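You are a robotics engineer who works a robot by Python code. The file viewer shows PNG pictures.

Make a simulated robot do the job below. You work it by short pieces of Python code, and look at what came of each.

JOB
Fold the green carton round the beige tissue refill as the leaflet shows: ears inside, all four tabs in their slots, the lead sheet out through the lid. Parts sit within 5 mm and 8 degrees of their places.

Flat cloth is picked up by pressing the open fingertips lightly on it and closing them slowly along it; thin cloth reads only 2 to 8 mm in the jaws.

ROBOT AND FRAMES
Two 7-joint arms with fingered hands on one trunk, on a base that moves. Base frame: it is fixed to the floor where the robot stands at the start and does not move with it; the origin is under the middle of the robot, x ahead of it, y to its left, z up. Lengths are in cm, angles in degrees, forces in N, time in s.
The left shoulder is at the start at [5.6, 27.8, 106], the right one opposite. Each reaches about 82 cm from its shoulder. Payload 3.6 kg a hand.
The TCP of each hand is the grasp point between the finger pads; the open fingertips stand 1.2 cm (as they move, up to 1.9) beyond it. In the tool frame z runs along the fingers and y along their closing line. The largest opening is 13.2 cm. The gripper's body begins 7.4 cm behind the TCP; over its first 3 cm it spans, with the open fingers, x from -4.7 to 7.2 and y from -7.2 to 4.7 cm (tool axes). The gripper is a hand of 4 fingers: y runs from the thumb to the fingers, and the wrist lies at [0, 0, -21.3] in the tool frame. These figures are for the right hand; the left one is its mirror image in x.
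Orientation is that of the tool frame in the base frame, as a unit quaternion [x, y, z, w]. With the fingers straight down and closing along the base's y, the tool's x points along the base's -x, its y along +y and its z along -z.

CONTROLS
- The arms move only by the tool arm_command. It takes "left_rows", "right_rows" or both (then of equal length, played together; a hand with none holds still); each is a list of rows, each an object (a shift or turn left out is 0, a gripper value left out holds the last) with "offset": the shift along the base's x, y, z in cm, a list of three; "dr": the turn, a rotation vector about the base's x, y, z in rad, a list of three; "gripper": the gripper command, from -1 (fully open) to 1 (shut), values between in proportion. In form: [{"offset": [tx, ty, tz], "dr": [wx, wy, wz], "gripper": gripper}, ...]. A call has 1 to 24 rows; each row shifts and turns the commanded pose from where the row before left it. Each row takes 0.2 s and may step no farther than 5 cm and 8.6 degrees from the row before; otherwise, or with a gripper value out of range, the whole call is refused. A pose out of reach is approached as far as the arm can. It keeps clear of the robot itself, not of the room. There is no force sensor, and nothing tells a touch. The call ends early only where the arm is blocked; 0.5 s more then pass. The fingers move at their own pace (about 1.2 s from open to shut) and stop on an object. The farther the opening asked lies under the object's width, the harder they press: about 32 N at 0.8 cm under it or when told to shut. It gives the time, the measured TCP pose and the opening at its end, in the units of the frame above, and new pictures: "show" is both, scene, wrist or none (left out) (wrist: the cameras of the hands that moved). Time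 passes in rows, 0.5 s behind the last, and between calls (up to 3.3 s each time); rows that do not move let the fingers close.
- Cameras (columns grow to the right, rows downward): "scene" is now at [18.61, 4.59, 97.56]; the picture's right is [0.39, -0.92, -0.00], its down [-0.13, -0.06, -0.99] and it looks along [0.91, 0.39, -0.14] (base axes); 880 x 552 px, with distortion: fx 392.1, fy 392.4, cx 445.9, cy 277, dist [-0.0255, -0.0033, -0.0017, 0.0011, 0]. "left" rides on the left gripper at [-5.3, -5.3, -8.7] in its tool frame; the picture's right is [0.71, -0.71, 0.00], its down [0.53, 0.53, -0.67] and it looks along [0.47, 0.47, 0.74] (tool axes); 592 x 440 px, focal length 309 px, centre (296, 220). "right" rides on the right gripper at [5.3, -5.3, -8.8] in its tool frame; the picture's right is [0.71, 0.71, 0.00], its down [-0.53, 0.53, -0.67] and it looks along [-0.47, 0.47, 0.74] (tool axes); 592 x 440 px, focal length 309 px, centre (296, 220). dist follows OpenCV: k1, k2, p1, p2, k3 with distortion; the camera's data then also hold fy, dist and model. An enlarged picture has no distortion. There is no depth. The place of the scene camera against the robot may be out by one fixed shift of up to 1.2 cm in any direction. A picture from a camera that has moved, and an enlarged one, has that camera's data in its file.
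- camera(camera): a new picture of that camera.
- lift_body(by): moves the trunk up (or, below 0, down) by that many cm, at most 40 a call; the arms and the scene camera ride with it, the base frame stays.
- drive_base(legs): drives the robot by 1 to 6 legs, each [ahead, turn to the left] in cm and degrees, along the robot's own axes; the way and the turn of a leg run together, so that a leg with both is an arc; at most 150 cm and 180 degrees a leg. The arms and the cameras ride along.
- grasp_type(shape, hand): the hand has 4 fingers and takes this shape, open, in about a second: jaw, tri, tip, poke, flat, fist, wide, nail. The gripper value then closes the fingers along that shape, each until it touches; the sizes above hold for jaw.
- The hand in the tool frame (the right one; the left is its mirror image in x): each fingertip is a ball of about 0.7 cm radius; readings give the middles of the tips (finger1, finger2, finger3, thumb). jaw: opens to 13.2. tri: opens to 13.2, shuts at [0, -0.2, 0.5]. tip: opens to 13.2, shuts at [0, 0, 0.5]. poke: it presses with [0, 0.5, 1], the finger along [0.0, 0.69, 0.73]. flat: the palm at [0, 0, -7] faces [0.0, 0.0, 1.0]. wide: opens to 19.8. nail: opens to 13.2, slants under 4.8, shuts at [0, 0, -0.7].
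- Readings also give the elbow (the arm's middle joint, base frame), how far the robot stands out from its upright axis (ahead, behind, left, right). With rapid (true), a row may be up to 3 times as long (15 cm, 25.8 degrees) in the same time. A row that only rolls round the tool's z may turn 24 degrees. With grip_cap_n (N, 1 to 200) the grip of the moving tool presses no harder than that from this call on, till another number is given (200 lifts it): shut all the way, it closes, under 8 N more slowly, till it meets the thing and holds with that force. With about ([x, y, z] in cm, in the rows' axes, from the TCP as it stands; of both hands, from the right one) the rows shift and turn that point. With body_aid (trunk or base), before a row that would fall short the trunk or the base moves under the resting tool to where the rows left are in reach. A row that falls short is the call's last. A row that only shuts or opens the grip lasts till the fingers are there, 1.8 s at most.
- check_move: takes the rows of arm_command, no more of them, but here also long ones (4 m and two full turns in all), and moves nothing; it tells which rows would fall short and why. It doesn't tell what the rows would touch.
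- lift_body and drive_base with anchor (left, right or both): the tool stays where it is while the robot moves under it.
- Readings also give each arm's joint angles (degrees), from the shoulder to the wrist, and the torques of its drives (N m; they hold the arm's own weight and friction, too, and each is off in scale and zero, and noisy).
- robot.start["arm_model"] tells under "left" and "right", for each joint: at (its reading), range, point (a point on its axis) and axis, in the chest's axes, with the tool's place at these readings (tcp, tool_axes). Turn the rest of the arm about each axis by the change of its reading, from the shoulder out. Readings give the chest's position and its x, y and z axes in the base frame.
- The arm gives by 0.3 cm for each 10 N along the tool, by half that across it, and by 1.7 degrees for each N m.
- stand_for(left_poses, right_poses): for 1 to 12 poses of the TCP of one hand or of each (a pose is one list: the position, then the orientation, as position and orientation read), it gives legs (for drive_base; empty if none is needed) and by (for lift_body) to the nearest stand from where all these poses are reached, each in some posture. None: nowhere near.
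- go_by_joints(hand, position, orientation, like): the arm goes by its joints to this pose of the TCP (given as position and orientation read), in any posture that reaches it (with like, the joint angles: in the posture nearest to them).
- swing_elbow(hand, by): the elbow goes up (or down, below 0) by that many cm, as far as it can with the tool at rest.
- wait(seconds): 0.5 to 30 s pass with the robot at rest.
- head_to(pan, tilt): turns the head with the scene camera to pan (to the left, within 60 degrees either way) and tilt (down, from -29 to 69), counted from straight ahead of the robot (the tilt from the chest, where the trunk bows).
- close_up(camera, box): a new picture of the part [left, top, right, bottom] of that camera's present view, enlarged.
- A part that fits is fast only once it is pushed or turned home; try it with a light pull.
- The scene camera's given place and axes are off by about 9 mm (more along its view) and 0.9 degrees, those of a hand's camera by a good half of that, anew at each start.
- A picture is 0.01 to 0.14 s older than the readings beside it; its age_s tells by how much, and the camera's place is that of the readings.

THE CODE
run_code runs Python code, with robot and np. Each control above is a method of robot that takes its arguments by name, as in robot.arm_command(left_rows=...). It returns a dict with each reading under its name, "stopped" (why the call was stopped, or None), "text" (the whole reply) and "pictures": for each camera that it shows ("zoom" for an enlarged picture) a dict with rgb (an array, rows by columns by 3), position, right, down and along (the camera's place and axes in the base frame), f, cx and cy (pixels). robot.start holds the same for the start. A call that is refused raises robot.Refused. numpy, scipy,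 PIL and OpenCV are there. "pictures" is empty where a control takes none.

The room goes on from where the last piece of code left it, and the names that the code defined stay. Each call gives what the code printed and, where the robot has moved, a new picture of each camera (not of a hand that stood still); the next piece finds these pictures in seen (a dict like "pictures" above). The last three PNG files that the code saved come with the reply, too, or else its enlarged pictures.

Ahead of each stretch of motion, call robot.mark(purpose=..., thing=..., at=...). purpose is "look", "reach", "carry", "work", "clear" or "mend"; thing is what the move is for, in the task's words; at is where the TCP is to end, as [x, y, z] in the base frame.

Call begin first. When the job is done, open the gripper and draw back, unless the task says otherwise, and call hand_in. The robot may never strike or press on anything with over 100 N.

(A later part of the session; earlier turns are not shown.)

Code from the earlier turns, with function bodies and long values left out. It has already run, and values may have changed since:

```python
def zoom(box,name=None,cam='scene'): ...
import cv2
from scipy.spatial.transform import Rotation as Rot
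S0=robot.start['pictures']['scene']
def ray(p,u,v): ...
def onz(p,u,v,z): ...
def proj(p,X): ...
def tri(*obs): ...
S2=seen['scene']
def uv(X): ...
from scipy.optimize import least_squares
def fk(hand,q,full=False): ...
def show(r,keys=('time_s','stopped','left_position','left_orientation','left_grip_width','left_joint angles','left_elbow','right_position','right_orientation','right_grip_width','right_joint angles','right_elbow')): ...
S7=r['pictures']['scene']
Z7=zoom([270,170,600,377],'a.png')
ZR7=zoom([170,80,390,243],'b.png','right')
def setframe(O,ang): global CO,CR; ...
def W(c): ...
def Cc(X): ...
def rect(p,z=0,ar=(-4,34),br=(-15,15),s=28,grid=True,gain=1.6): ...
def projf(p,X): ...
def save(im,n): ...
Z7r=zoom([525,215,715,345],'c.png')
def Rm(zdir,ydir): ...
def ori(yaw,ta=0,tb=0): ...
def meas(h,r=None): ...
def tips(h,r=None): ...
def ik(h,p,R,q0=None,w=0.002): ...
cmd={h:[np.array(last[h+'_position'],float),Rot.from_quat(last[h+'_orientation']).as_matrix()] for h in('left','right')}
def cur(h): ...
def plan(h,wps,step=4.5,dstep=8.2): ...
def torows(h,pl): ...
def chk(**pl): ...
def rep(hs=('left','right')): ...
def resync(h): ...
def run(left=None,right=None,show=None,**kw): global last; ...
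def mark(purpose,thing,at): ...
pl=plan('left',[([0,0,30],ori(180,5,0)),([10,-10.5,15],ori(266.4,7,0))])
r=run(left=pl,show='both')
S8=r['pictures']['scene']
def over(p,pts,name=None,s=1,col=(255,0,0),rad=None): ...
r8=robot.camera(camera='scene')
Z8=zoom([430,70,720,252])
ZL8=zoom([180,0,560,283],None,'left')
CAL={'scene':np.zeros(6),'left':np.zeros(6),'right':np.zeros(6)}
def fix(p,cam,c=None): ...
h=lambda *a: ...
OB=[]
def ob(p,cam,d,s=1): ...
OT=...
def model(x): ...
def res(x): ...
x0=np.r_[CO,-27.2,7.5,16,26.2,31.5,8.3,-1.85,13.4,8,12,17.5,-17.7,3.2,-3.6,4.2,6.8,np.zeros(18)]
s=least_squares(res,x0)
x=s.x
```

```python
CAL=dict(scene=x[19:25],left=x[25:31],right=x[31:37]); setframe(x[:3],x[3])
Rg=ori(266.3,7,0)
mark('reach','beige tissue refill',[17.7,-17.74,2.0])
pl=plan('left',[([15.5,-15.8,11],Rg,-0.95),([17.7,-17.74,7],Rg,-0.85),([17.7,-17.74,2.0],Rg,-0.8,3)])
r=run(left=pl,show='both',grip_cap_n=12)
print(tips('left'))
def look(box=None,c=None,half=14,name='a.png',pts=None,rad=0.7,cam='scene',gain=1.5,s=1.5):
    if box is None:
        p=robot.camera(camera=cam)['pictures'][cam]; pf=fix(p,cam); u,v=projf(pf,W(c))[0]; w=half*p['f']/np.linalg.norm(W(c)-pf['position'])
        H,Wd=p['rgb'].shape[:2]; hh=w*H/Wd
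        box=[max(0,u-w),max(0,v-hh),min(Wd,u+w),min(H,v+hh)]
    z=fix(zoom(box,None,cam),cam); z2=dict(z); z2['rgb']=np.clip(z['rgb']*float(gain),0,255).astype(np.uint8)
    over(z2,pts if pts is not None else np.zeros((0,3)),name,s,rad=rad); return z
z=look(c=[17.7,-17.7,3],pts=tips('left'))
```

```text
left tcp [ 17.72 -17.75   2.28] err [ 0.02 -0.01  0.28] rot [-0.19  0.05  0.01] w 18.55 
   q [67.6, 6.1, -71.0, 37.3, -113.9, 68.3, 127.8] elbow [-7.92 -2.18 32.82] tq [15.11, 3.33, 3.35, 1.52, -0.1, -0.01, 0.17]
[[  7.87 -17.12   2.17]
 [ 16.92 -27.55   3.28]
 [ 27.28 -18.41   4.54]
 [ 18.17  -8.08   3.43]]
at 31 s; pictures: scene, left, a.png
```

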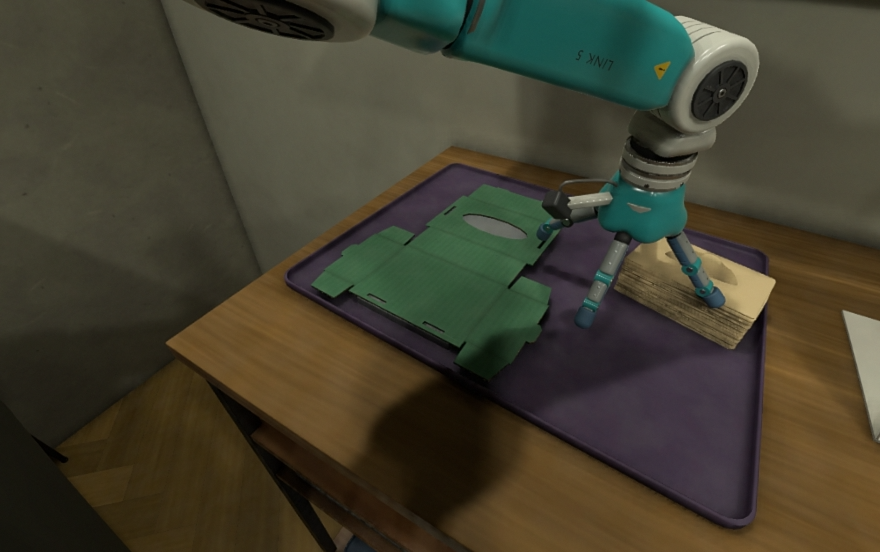

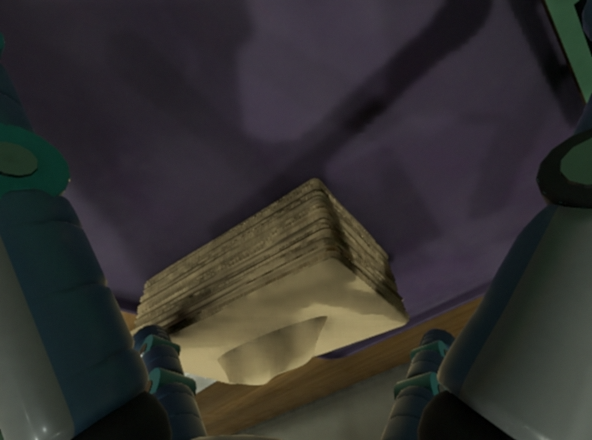

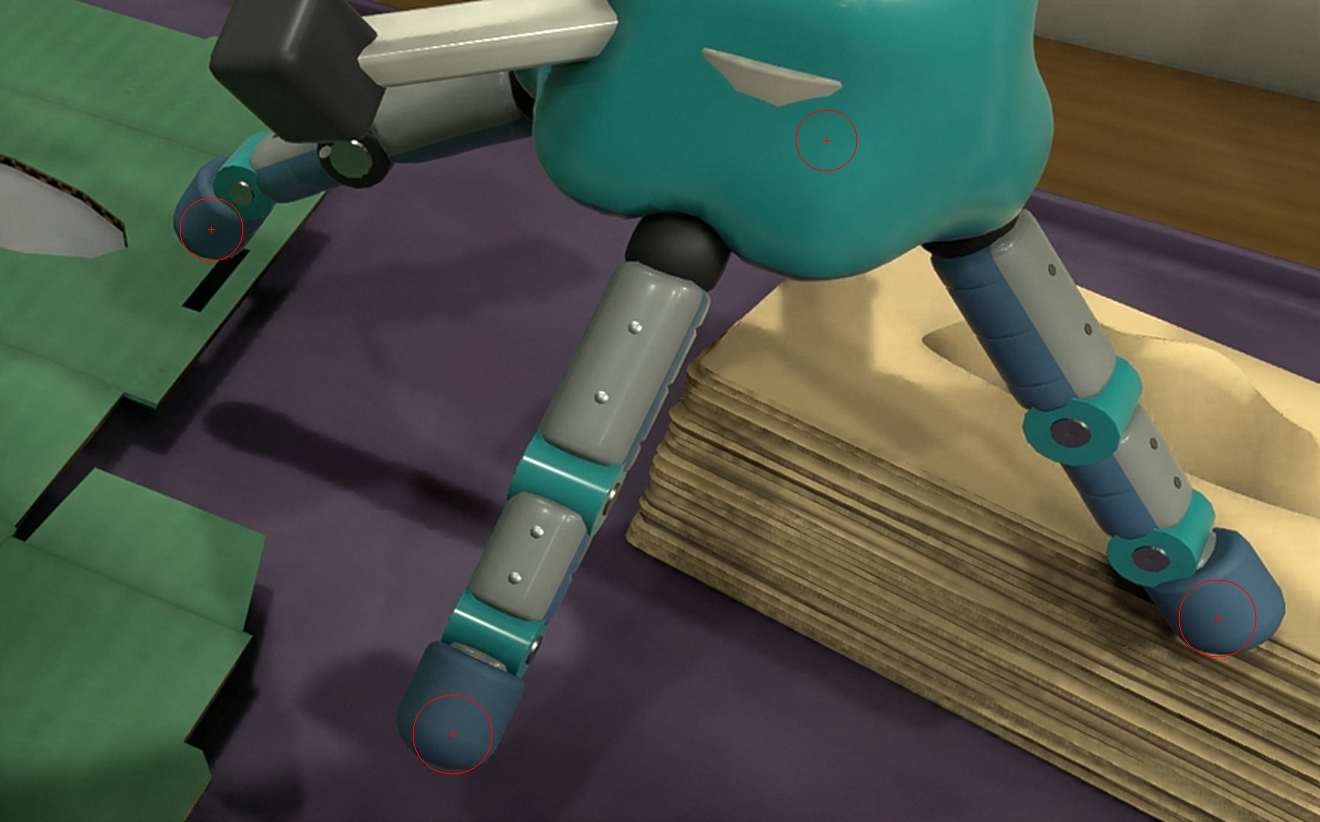

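```python
print(r['text'])
S9=r['pictures']['scene'];L9=r['pictures']['left']
Z9=look(box=[590,225,800,357],name='a.png',pts=tips('left'))
ZL9=look(box=[110,150,440,395],cam='left',name='b.png',s=2,pts=tips('left'))
for p in pl: print(p[0],p[2])
print(torows('left',pl[-1:]))
```

```text
time_s: 30.6
left_position: [96.26, 13.43, 90.67]
left_orientation: [0.962, -0.266, 0.059, 0.014]
left_grip_width: 18.55
left_shape: wide
left_fingertips: [[-9.81, 0.0, -1.09], [-0.04, 9.82, -1.06], [9.79, 0.04, -1.09], [-0.03, -9.69, -1.12]]
left_joint angles: [67.6, 6.1, -71.0, 37.3, -113.9, 68.3, 127.8]
left_joint torques: [15.11, 3.33, 3.35, 1.52, -0.1, -0.01, 0.17]
left_elbow: [80.6, 39.01, 121.21]
right_position: [69.11, 20.01, 141.0]
right_orientation: [0.205, 0.979, 0.0, -0.001]
right_grip_width: 13.22
right_shape: jaw
right_fingertips: [[7.21, -0.01, 0.57], [-0.03, 7.17, 0.48], [-7.23, 0.01, 0.47], [0.06, -7.29, 0.49]]
right_joint angles: [112.6, 23.6, -45.8, 90.4, 116.4, -115.5, 12.8]
right_joint torques: [11.44, 4.76, 4.3, -2.08, 0.08, -0.08, 0.01]
right_elbow: [61.75, -4.42, 148.66]
left joints allow a turn about the tool's z of: [300.0, -50.0]
trunk travel left (down, up): [-60.3, 7.3]
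robot x, y, heading: [42.26, 30.98, -23.4]
stands out: [67.0, 25.7, 34.9, 34.1]
chest position: [42.37, 30.94, 132.36]
chest axes: [[0.916, -0.4012, -0.0023], [0.4012, 0.916, -0.0001], [0.0022, -0.0008, 1.0]]
head pan, tilt: [30.0, 40.1]
[ 12.68 -13.18  13.25] -0.975
[ 15.5 -15.8  11. ] -0.95
[ 16.6  -16.77   9.  ] -0.8999999999999999
[ 17.7  -17.74   7.  ] -0.85
[ 17.7  -17.74   5.33] -0.8333333333333334
[ 17.7  -17.74   3.67] -0.8166666666666667
[ 17.7  -17.74   2.  ] -0.8
[{'offset': [3.252193013789312e-15, 6.317462982495802e-15, 0.0], 'dr': [8.248779866848365e-19, -5.409875183195268e-19, -3.481006196972815e-17], 'gripper': -0.8}]
at 31 s; pictures: a.png, b.png
```

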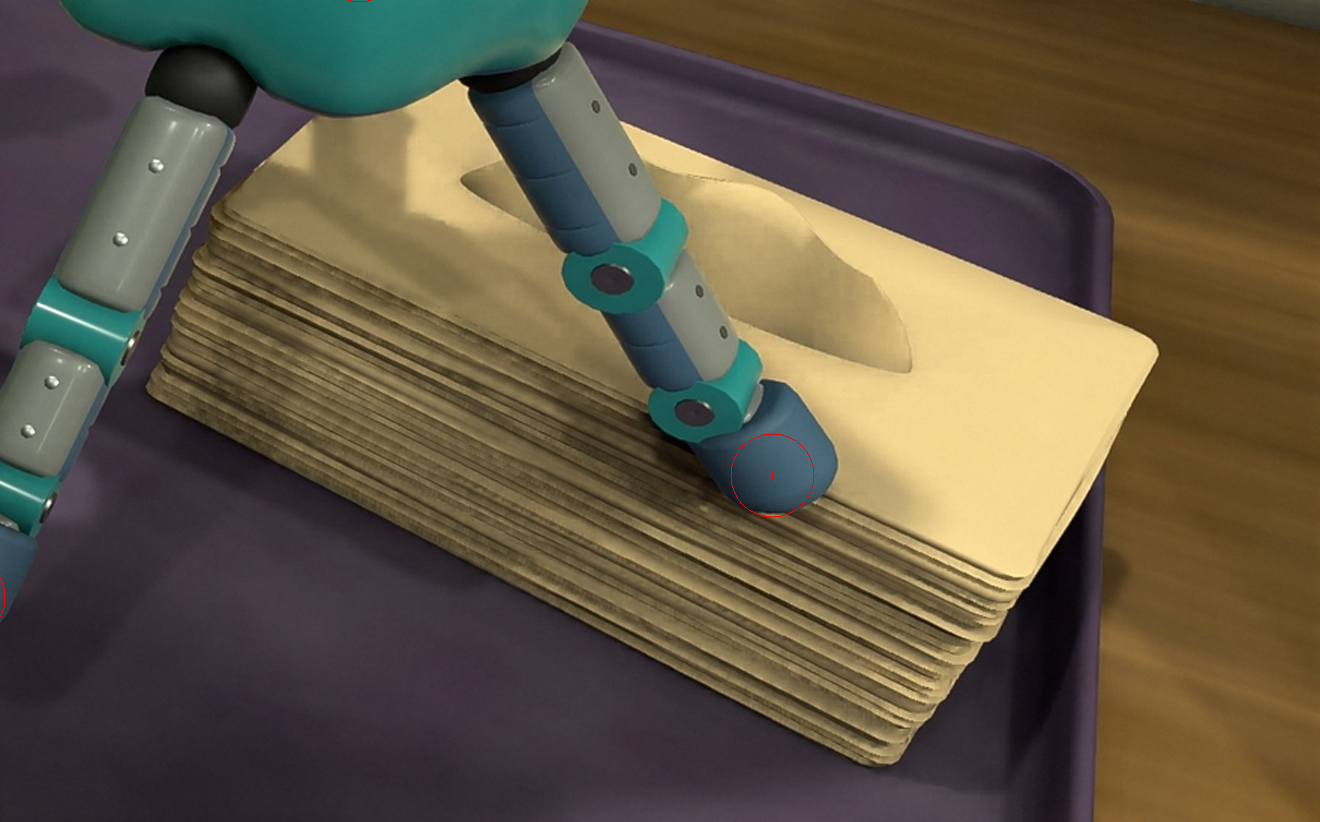

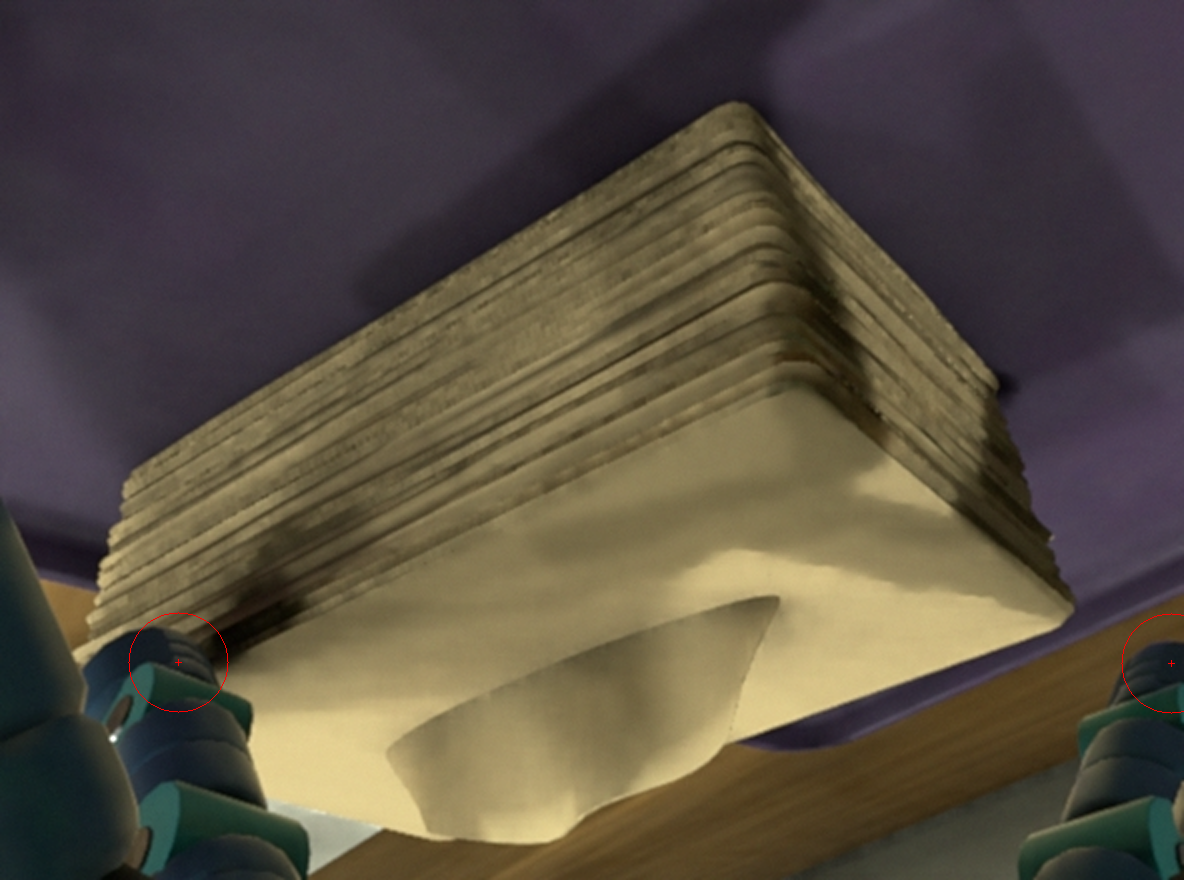

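```python
def up(u,v,s): return ((u+.5)/s-.5,(v+.5)/s-.5)
def fitrefill(obs,x0,top=3.36):
    def P(x,k):
        sa,sb=dict(r1=(-1,1),r2=(1,1),r3=(1,-1),r4=(-1,-1))[k[:2]]
        return np.array([x[0],x[1],x[3] if len(k)==2 else x[4]])+Rot.from_euler('z',x[2],degrees=True).apply([sa*4.27,sb*6.8,0])
    s=least_squares(lambda x:np.r_[np.concatenate([projf(p,W(P(x,k)))[0]-uv_ for p,k,uv_ in obs]),0.01*(x-x0)],x0); print(s.fun[:-5]); return s.x
xr=fitrefill([(Z9,'r1',up(207,212,1.5)),(Z9,'r3',up(1166,342,1.5)),(Z9,'r4',up(1028,585,1.5)),(Z9,'r4b',up(886,776,1.5)),(Z9,'r1b',up(141,393,1.5)),(ZL9,'r1b',up(738,92,2)),(ZL9,'r1',up(803,372,2)),(ZL9,'r2',up(1085,613,2)),(ZL9,'r2b',up(1005,388,2))],np.array([21,-25,-3,3.3,-1.5]))
print(xr)
print('bench top',uv(tri((S2,35,92),(S0,205,77))[0]))
import copy
def ikz(h,p,R,dz,q0=None):
    o=ik(h,np.array(p,float)-[0,0,dz],R,q0); return o[0].round(0),o[1],o[2],o[3]+[0,0,dz]
for dz in (0,-7):
  for ta,tb in [(10,0),(12,-5),(15,-5),(15,-10),(18,-8),(20,-10),(25,-10)]:
    print(dz,ta,tb,ikz('left',[xr[0],xr[1],2],ori(270+xr[2],ta,tb),dz))
```

```text
[ 4.75 -3.74 -2.58 -1.67 -2.79 -1.31 -2.95 -3.64  2.37 -2.81 -0.11  3.07
 -3.82 -1.65 -3.54  0.18 -6.84 -6.56]
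[ 22.16 -25.45 -12.21   3.15  -1.52]
bench top [ 28.95  73.   116.27]
0 10 0 (array([ 75., -11., -83.,  11., -99.,  57., 113.]), np.float64(3.32), np.float64(3.7), array([ -9.81, -11.64,  34.28]))
0 12 -5 (array([ 74.,  -9., -81.,  11., -97.,  53., 110.]), np.float64(2.44), np.float64(2.6), array([ -9.63, -11.02,  34.01]))
0 15 -5 (array([  74.,  -10.,  -80.,   11., -101.,   51.,  111.]), np.float64(1.85), np.float64(1.9), array([ -9.81, -11.18,  33.78]))
0 15 -10 (array([ 73.,  -9., -77.,  11., -98.,  49., 107.]), np.float64(1.42), np.float64(1.4), array([ -9.55, -10.4 ,  33.58]))
0 18 -8 (array([  72.,  -10.,  -77.,   11., -103.,   48.,  110.]), np.float64(1.0), np.float64(1.0), array([ -9.83, -10.87,  33.41]))
0 20 -10 (array([  71.,   -9.,  -73.,   11., -106.,   46.,  109.]), np.float64(0.45), np.float64(0.4), array([ -9.86, -10.65,  33.14]))
0 25 -10 (array([  68.,   -3.,  -73.,   27., -120.,   45.,  124.]), np.float64(0.0), np.float64(0.0), array([-9.16, -7.03, 31.78]))
-7 10 0 (array([ 82., -10., -79.,  11., -98.,  65., 112.]), np.float64(1.69), np.float64(2.1), array([ -8.82, -12.15,  30.7 ]))
-7 12 -5 (array([  80.,   -9.,  -73.,   11., -100.,   62.,  109.]), np.float64(0.76), np.float64(0.9), array([ -8.59, -11.51,  30.47]))
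-7 15 -5 (array([  80.,   -9.,  -68.,   11., -108.,   60.,  110.]), np.float64(0.13), np.float64(0.2), array([ -8.72, -11.64,  30.26]))
-7 15 -10 (array([  76.,   -2.,  -66.,   25., -110.,   60.,  114.]), np.float64(0.0), np.float64(0.0), array([-7.49, -7.44, 29.1 ]))
-7 18 -8 (array([  75.,    1.,  -68.,   33., -114.,   60.,  122.]), np.float64(0.0), np.float64(0.0), array([-7.26, -6.1 , 28.69]))
-7 20 -10 (array([  73.,    4.,  -69.,   39., -117.,   58.,  125.]), np.float64(0.0), np.float64(0.0), array([-7.05, -4.11, 28.05]))
-7 25 -10 (array([  71.,    7.,  -71.,   48., -124.,   56.,  133.]), np.float64(0.0), np.float64(0.0), array([-7.04, -2.2 , 27.32]))
at 31 s; pictures: none, as the robot has not moved
```

```python
Rg=ori(270+xr[2],15,-10)
mark('mend','beige tissue refill',[21.8,-25.2,2.0])
pl=plan('left',[([16.8,-17.7,6],None,-1),([17.5,-20,9.5],Rg,-1)])
r=run(left=pl)
last=robot.lift_body(by=-7,anchor='left'); print(last['stopped'],last['chest position']); resync('right'); rep()
for ta,tb in [(15,-10),(16,-10),(17,-11)]:
    chk(left=plan('left',[([21.8,-25.2,8],ori(270+xr[2],ta,tb)),([21.8,-25.2,2],None)]))
```

```text
left tcp [ 17.56 -19.99   9.8 ] err [0.06 0.01 0.3 ] rot [ 0.05 -0.34  0.19] w 19.66 
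   q [67.5, 20.1, -68.7, 66.9, -116.9, 66.6, 134.0] elbow [-7.22  5.25 34.26] tq [15.34, 3.18, 5.33, 1.11, 0.01, -0.17, 0.08]
None [42.53, 30.96, 125.7]
left tcp [ 17.6  -20.02   9.75] err [ 0.1  -0.02  0.25] rot [ 0.05 -0.34  0.19] w 19.63 
   q [72.3, 23.5, -65.3, 73.0, -113.6, 73.6, 136.1] elbow [-6.16  6.38 31.  ] tq [15.11, 3.31, 5.57, 0.85, -0.06, -0.2, 0.1]
right tcp [ -9.48 -24.36  45.51] err [0. 0. 0.] rot [0. 0. 0.] w 13.22 
   q [112.6, 23.8, -46.1, 91.2, 116.4, -115.0, 13.2] elbow [ -4.51 -49.6   53.73] tq [11.3, 4.79, 4.44, -1.99, 0.02, -0.09, -0.04]
left every row is in reach
left fingertips at the last pose, as now bent (base frame): [[88.5, 11.5, 89.3], [89.6, -2.5, 93.4], [104.0, -0.8, 95.2], [103.0, 13.2, 91.1]]
left every row is in reach
left fingertips at the last pose, as now bent (base frame): [[88.6, 11.5, 89.1], [89.5, -2.5, 93.4], [103.9, -0.7, 95.4], [102.9, 13.3, 91.1]]
left every row is in reach
left fingertips at the last pose, as now bent (base frame): [[88.6, 11.5, 88.9], [89.5, -2.4, 93.5], [103.9, -0.6, 95.6], [103.0, 13.3, 91.0]]
at 34 s; pictures: scene, right, left
```

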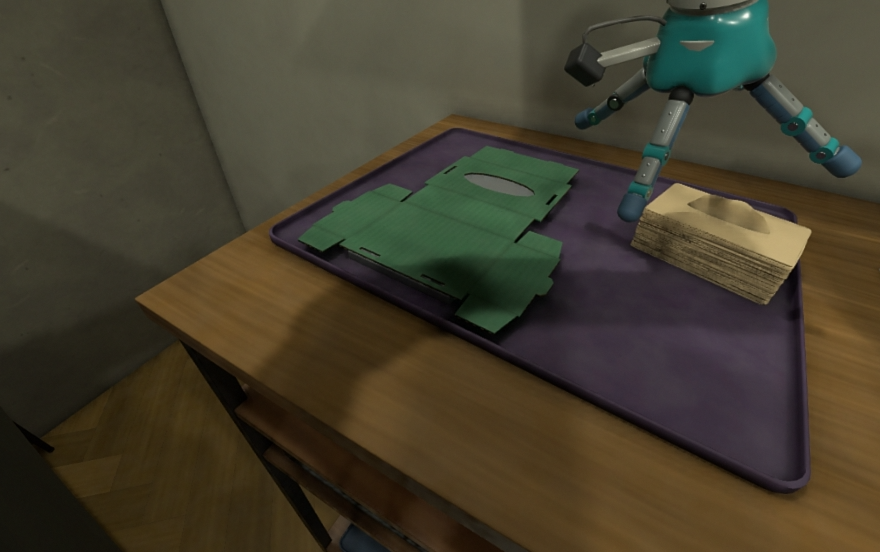

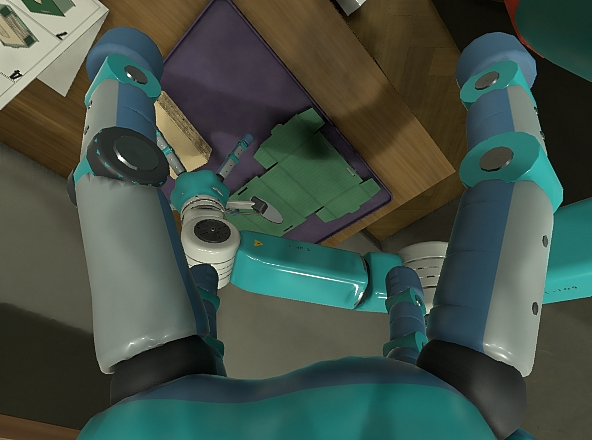

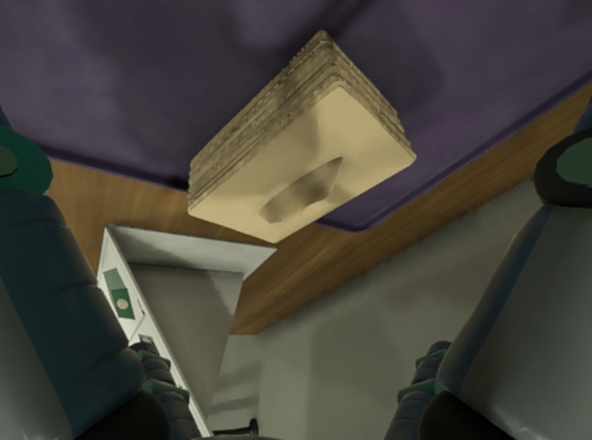

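```python
cmd['left'][0]+=np.array([0,0,0.27])
def refc(x,top=3.25,bot=-1.5): return np.array([np.array([x[0],x[1],z])+Rot.from_euler('z',x[2],degrees=True).apply([sa*4.27,sb*6.8,0]) for z in(top,bot) for sa,sb in[(-1,1),(1,1),(1,-1),(-1,-1)]])
z=look(box=[600,160,840,311],pts=refc(xr),rad=None)
z=look(box=[140,10,470,255],cam='left',pts=refc(xr),rad=None,name='b.png',s=2)
```

```text
at 34 s; pictures: a.png, b.png
```

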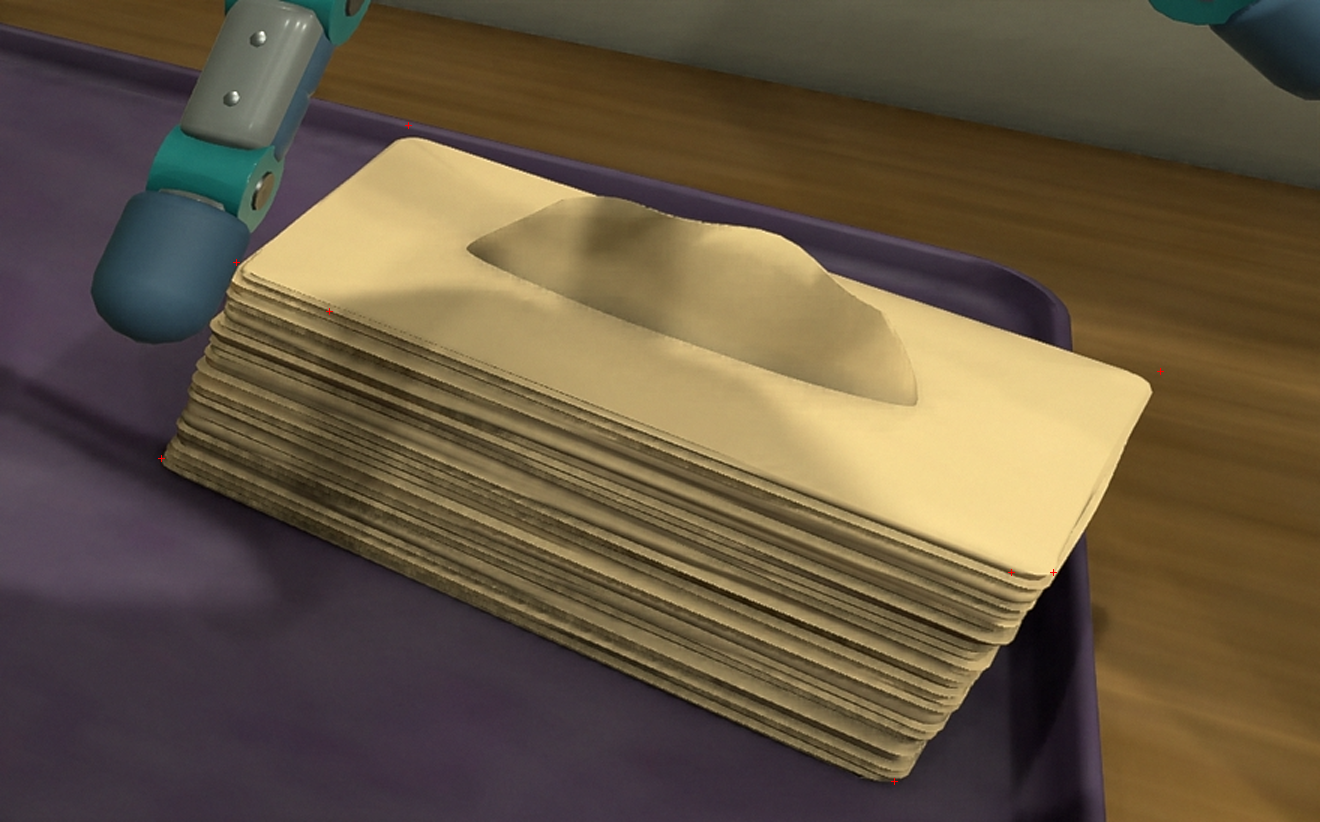

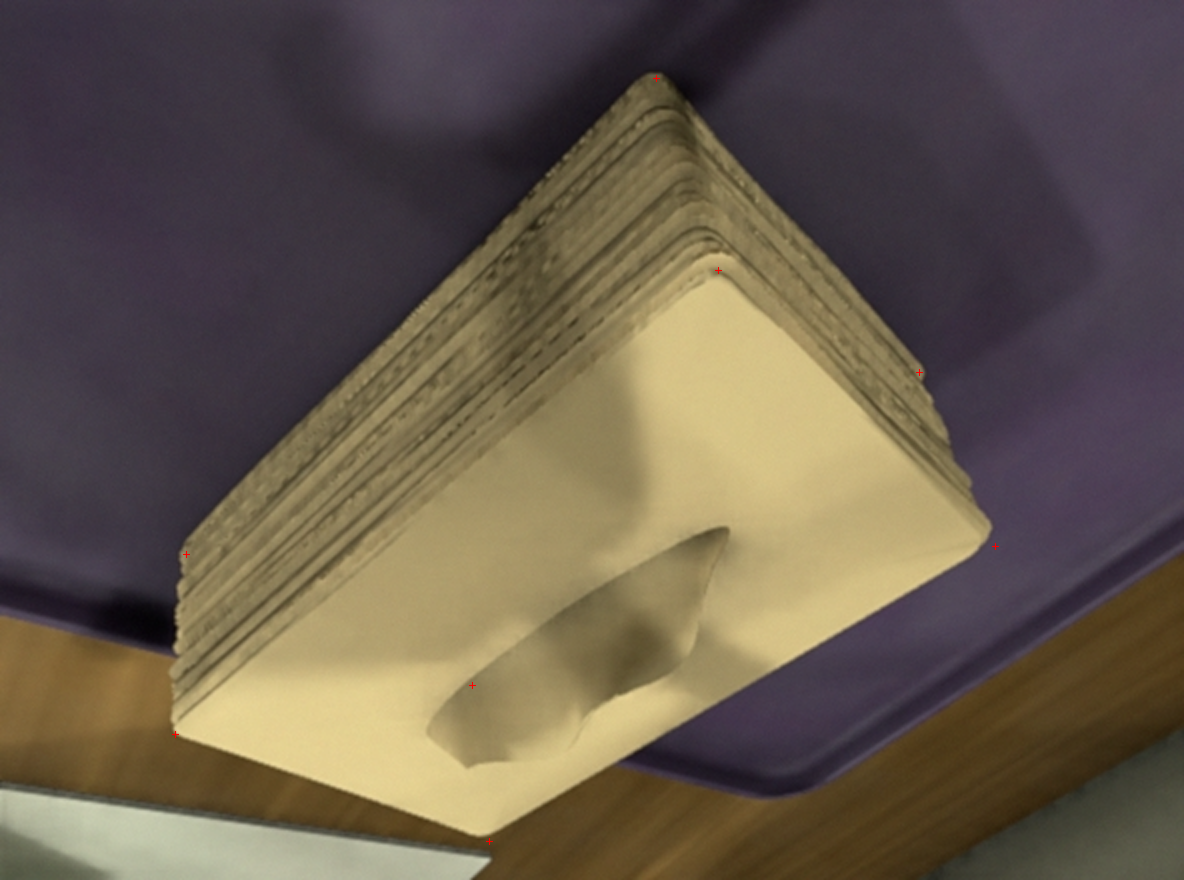

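```python
mark('reach','beige tissue refill',[21.8,-25.3,2.05])
r=run(left=plan('left',[([21.0,-24.6,8.5],Rg,-1),([21.8,-25.3,6],Rg,-0.85),([21.8,-25.3,2.05],Rg,-0.7,3)]),show='both')
print(tips('left'))
z=look(box=[600,130,880,306],pts=np.r_[refc(xr),tips('left')],rad=None)
```

```text
left tcp [ 21.74 -25.32   2.03] err [-0.06 -0.02 -0.02] rot [-0.09 -0.02  0.03] w 18.35 
   q [74.3, 1.1, -66.2, 31.8, -111.8, 61.0, 118.4] elbow [-6.97 -5.52 28.77] tq [15.95, 2.8, 3.57, 1.09, 0.04, -0.26, 0.09]
[[ 13.14 -23.52  -0.24]
 [ 19.01 -35.     4.7 ]
 [ 30.11 -26.85   5.02]
 [ 23.58 -16.31   1.67]]
at 36 s; pictures: scene, left, a.png
```

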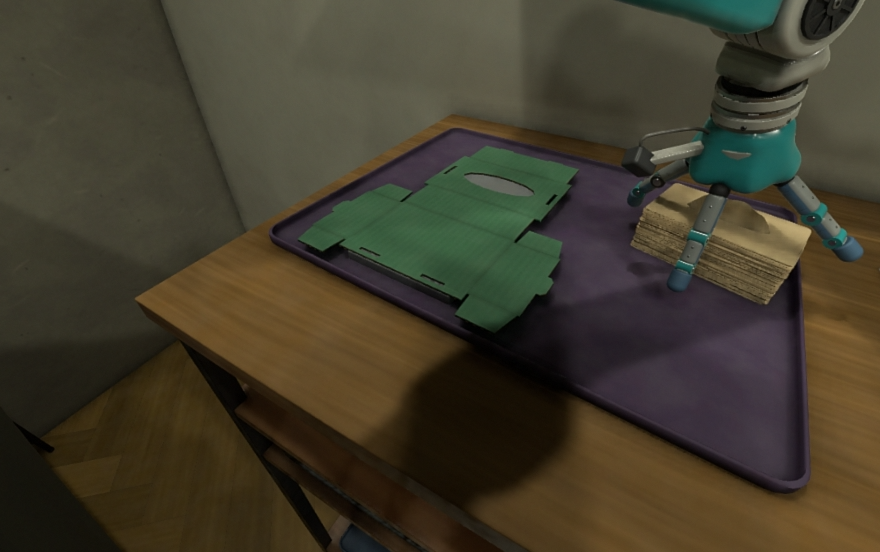

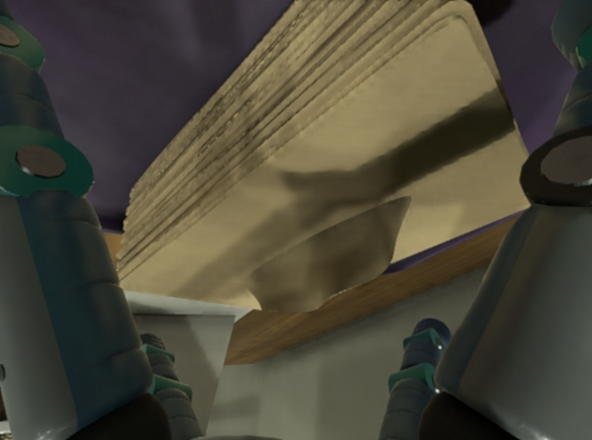

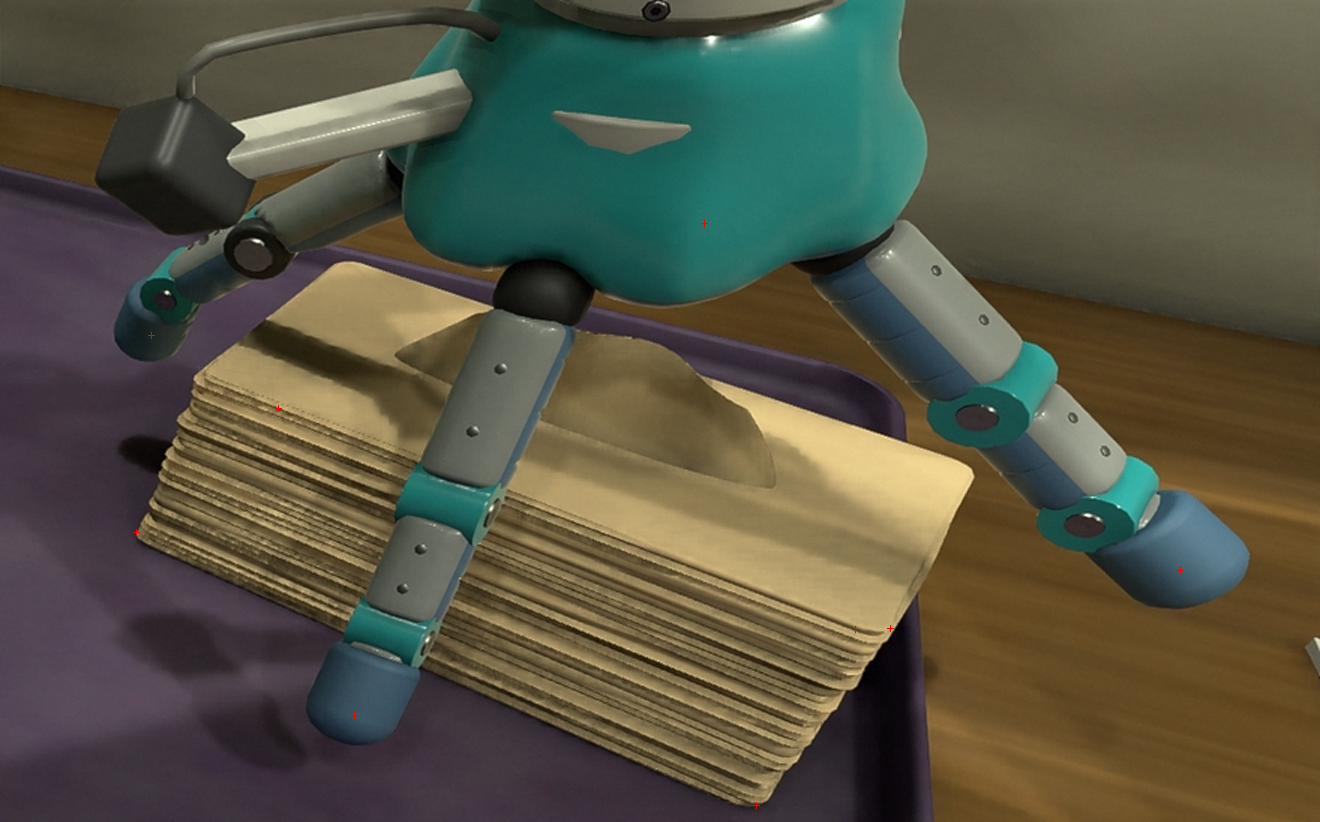

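```python
r=run(left=plan('left',[(None,None,1,1)]),show='both',grip_cap_n=10)
print(last['left_fingertips']); print(tips('left'))
z=look(box=[600,130,880,306],pts=np.r_[refc(xr),tips('left')],rad=None)
```

```text
left tcp [ 21.74 -25.16   2.05] err [-0.06  0.14 -0.  ] rot [ 0.15 -0.1   0.07] w 15.07 
   q [74.4, 1.2, -66.2, 32.0, -111.8, 61.2, 118.6] elbow [-6.97 -5.52 28.77] tq [14.46, 1.66, 3.16, 1.81, 0.51, -0.39, 0.04]
[[-9.25, 0.01, -0.63], [0.0, 8.01, -0.06], [9.33, -0.05, -0.74], [-0.02, -6.99, 0.48]]
[[ 12.89 -23.35  -0.03]
 [ 19.92 -32.9    2.99]
 [ 30.32 -26.72   5.44]
 [ 23.42 -18.47   0.81]]
at 40 s; pictures: scene, left, a.png
```

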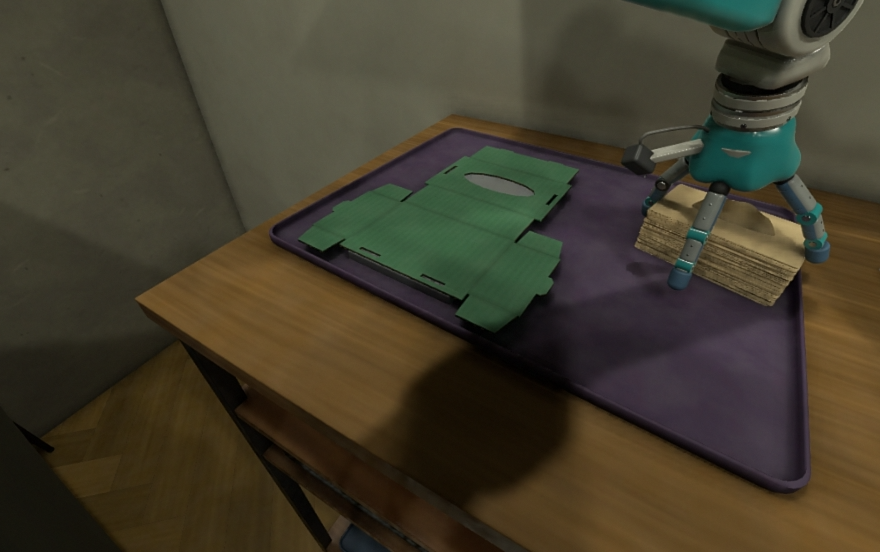

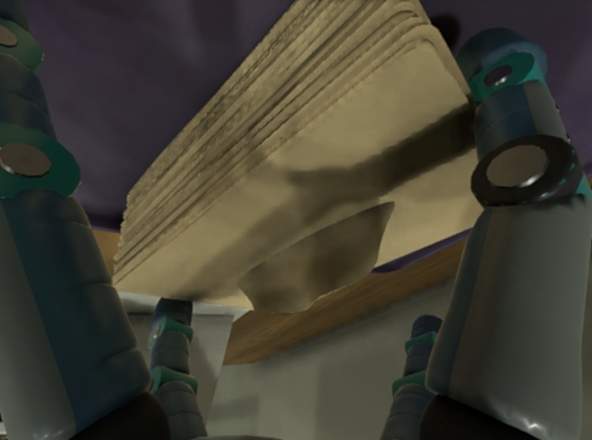

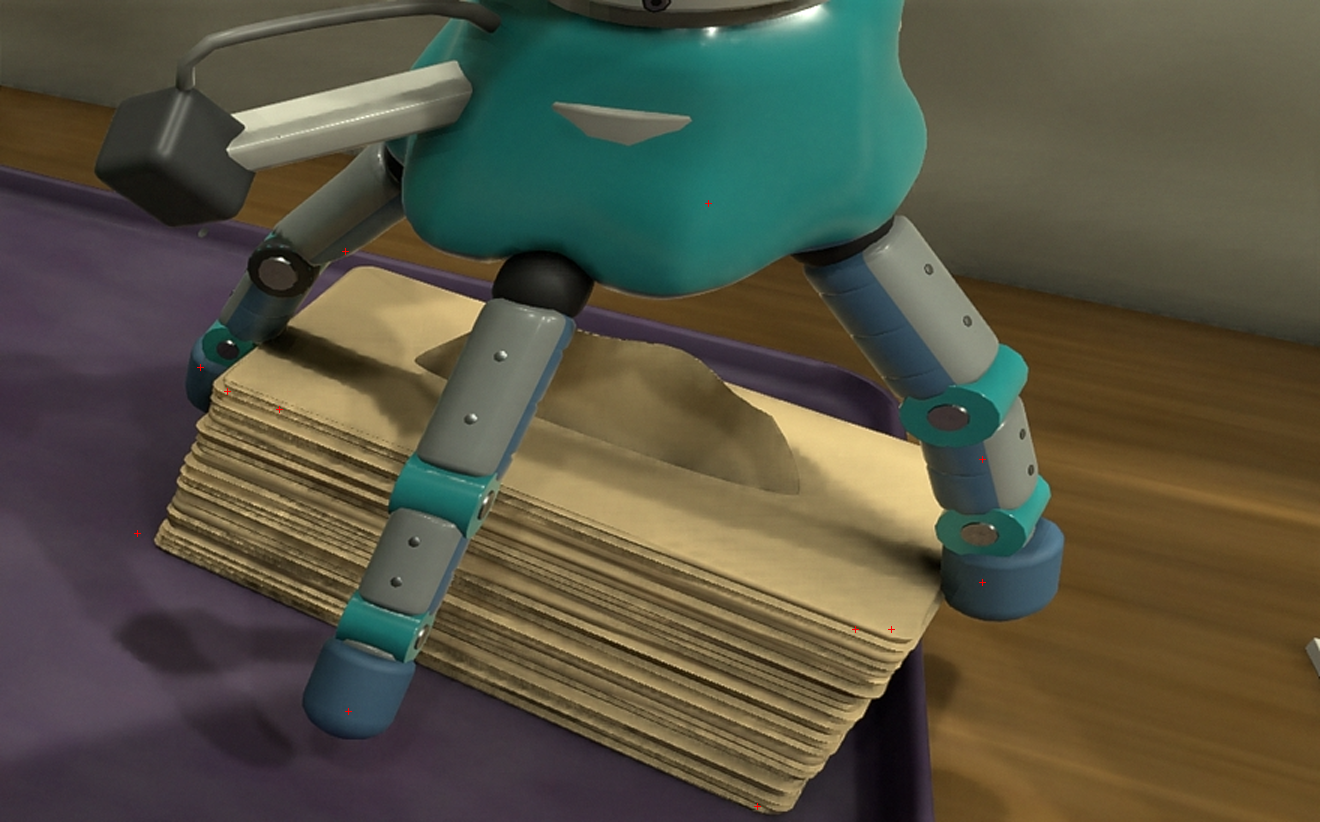

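```python
print(last['text'])
last=robot.wait(seconds=0.5); rep(['left'])
print(last['left_fingertips']); print(tips('left'))
```

```text
time_s: 40.1
left_position: [96.45, 5.0, 90.44]
left_orientation: [0.93, -0.333, 0.119, 0.102]
left_grip_width: 15.07
left_shape: wide
left_fingertips: [[-9.25, 0.01, -0.63], [0.0, 8.01, -0.06], [9.33, -0.05, -0.74], [-0.02, -6.99, 0.48]]
left_joint angles: [74.4, 1.2, -66.2, 32.0, -111.8, 61.2, 118.6]
left_joint torques: [14.46, 1.66, 3.16, 1.81, 0.51, -0.39, 0.04]
left_elbow: [79.91, 35.6, 117.16]
right_position: [69.08, 20.05, 133.91]
right_orientation: [0.205, 0.979, 0.0, -0.001]
right_grip_width: 13.22
right_shape: jaw
right_fingertips: [[7.21, -0.01, 0.57], [-0.03, 7.17, 0.48], [-7.23, 0.01, 0.47], [0.06, -7.29, 0.49]]
right_joint angles: [112.6, 23.7, -46.1, 91.1, 116.4, -115.0, 13.1]
right_joint torques: [11.45, 4.7, 4.83, -2.29, 0.07, -0.13, -0.01]
right_elbow: [61.93, -4.64, 141.89]
left joints allow a turn about the tool's z of: [290.0, -50.0]
trunk travel left (down, up): [-53.3, 14.3]
robot x, y, heading: [42.26, 30.98, -23.4]
stands out: [69.7, 26.0, 35.4, 34.0]
chest position: [42.53, 31.0, 125.69]
chest axes: [[0.9159, -0.4013, -0.0064], [0.4013, 0.9159, -0.0003], [0.0059, -0.0023, 1.0]]
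head pan, tilt: [30.0, 40.1]
left tcp [ 21.73 -25.19   2.05] err [-0.07  0.11 -0.  ] rot [-0.08 -0.13  0.05] w 15.13 
   q [74.3, 1.2, -66.2, 32.0, -111.8, 61.1, 118.5] elbow [-6.97 -5.52 28.77] tq [14.94, 1.41, 3.25, 2.04, 0.42, -0.21, 0.1]
[[-9.04, -0.04, -0.35], [0.0, 7.99, 0.01], [9.24, 0.08, -0.6], [-0.02, -6.99, 0.48]]
[[ 13.16 -23.42  -0.25]
 [ 19.93 -32.92   2.95]
 [ 30.23 -26.87   5.31]
 [ 23.42 -18.5    0.79]]
at 41 s; pictures: scene
```

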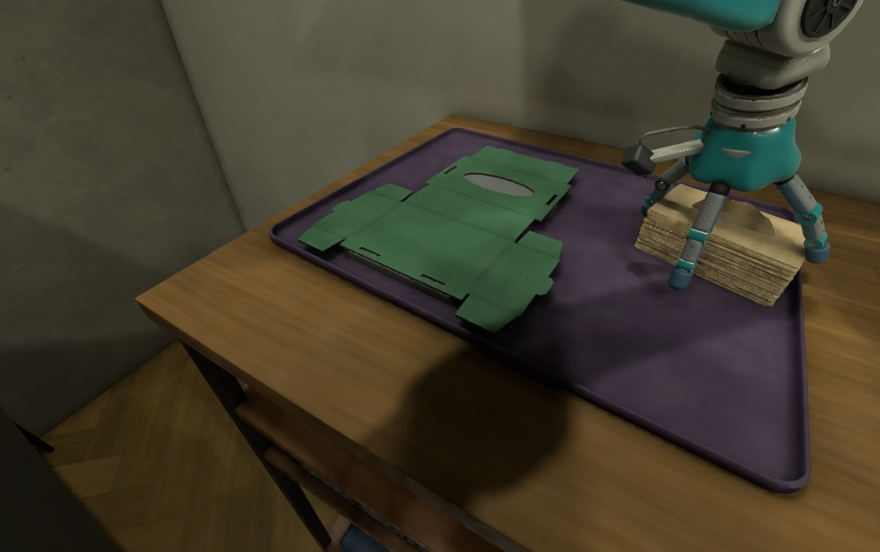

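```python
mark('carry','beige tissue refill',[5.5,0.2,3.6])
r=run(left=plan('left',[([21.6,-25.1,3.0],None,1,2),([20.6,-24.2,4.6],None,1,2)]),show='both')
print(last['left_fingertips']); print(tips('left'))
Z10=look(box=[580,110,860,286],pts=tips('left'),rad=None)
```

```text
left tcp [ 20.69 -24.13   4.52] err [ 0.09  0.07 -0.08] rot [0.13 0.01 0.06] w 15.13 
   q [73.6, 9.1, -67.0, 47.8, -113.3, 65.7, 126.5] elbow [-6.21 -1.31 29.31] tq [17.24, 2.94, 4.97, 1.13, 0.08, -0.23, 0.06]
[[-9.04, -0.04, -0.35], [0.0, 7.99, 0.01], [9.24, 0.08, -0.6], [-0.02, -6.99, 0.48]]
[[ 12.12 -22.35   2.25]
 [ 18.89 -31.86   5.39]
 [ 29.2  -25.82   7.75]
 [ 22.37 -17.44   3.28]]
at 42 s; pictures: scene, left, a.png
```

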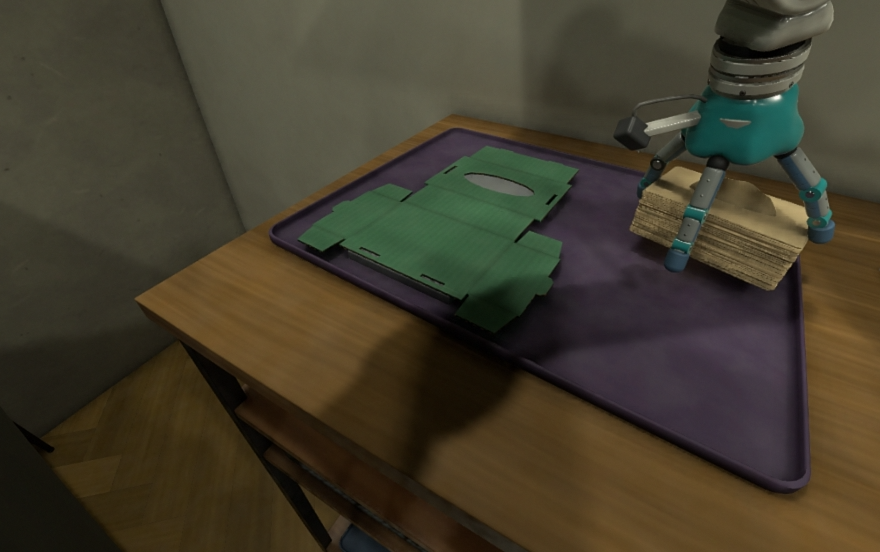

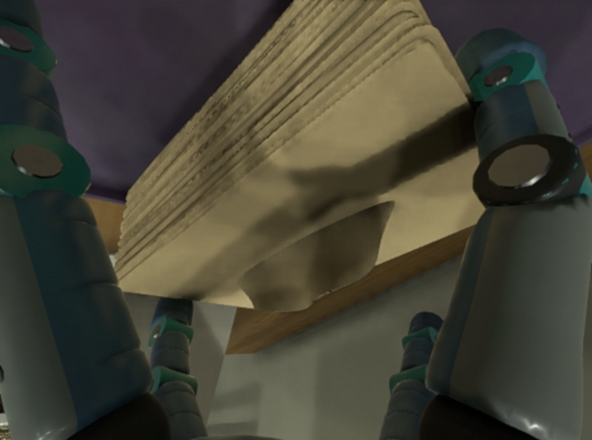

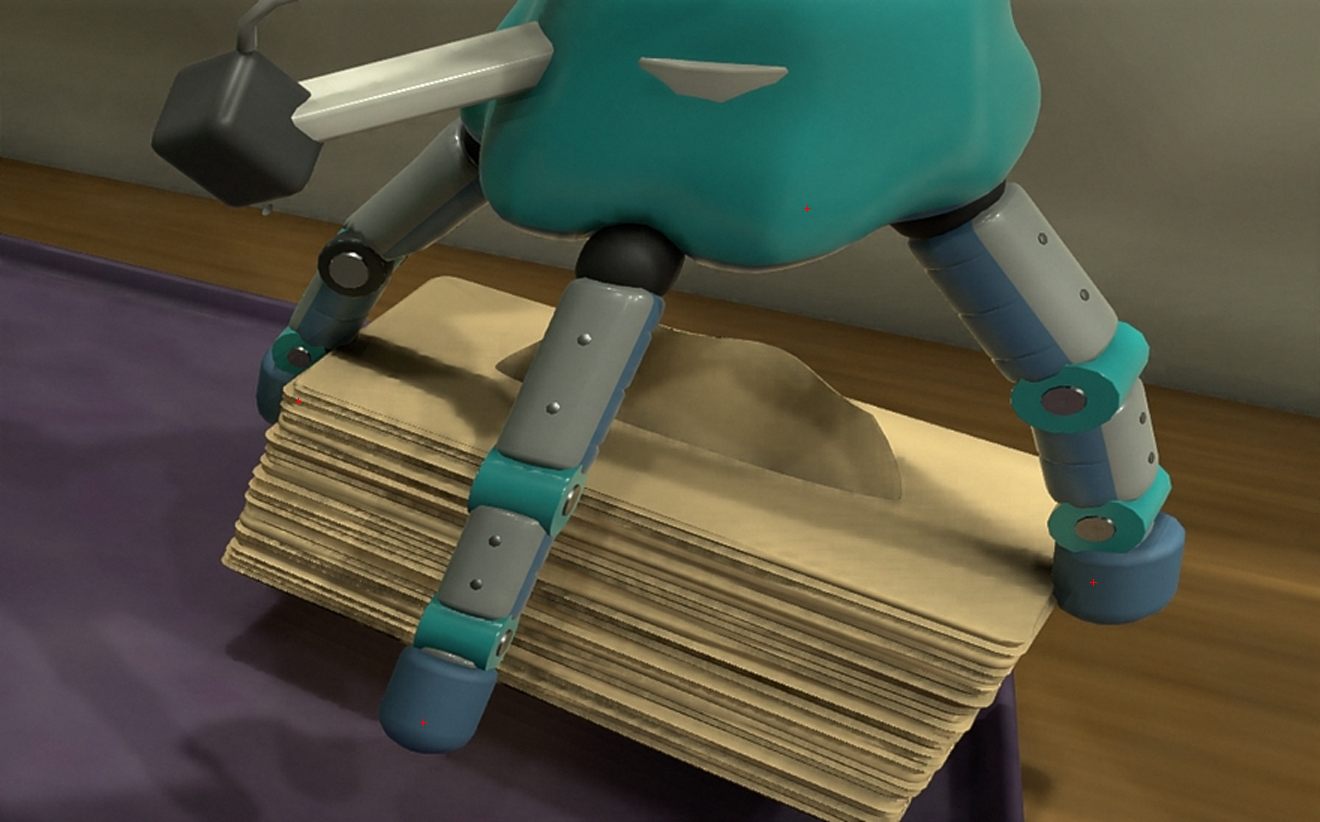

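```python
Rp=Rot.from_euler('z',-xr[2],degrees=True).as_matrix()@Rg
Rmid=Rot.from_euler('z',-xr[2]*0.15,degrees=True).as_matrix()@Rg
r=run(left=plan('left',[([19.5,-22.5,5.6],Rmid,1,1),([17,-18.5,6.0],Rot.from_euler('z',-xr[2]*0.3,degrees=True).as_matrix()@Rg,1,2),([7,-2,5.8],Rp,1,6),([5.7,0.1,5.3],Rp,1,1),([5.39,0.54,4.15],Rp,1,2)]),show='both')
print(tips('left'))
Z11=look(c=[5.7,0,2.5],half=13,pts=refc([5.78,0,0],5.35,0.6),rad=None)
ZR11=look(c=[5.7,0,2.5],half=16,cam='right',name='b.png',s=2,rad=None,pts=refc([5.78,0,0],5.35,0.6))
```

```text
left tcp [5.38 0.5  4.03] err [-0.01 -0.04 -0.12] rot [ 0.17 -0.06 -0.13] w 15.27 
   q [50.3, 60.3, -64.6, 112.8, -121.0, 67.4, 150.9] elbow [-18.42  25.59  29.37] tq [11.27, 5.87, 6.09, 1.51, -0.1, -0.22, 0.07]
[[-3.23  0.47  1.78]
 [ 5.25 -7.44  4.77]
 [13.94  0.69  7.18]
 [ 5.61  7.46  2.83]]
at 45 s; pictures: scene, left, a.png, b.png
```

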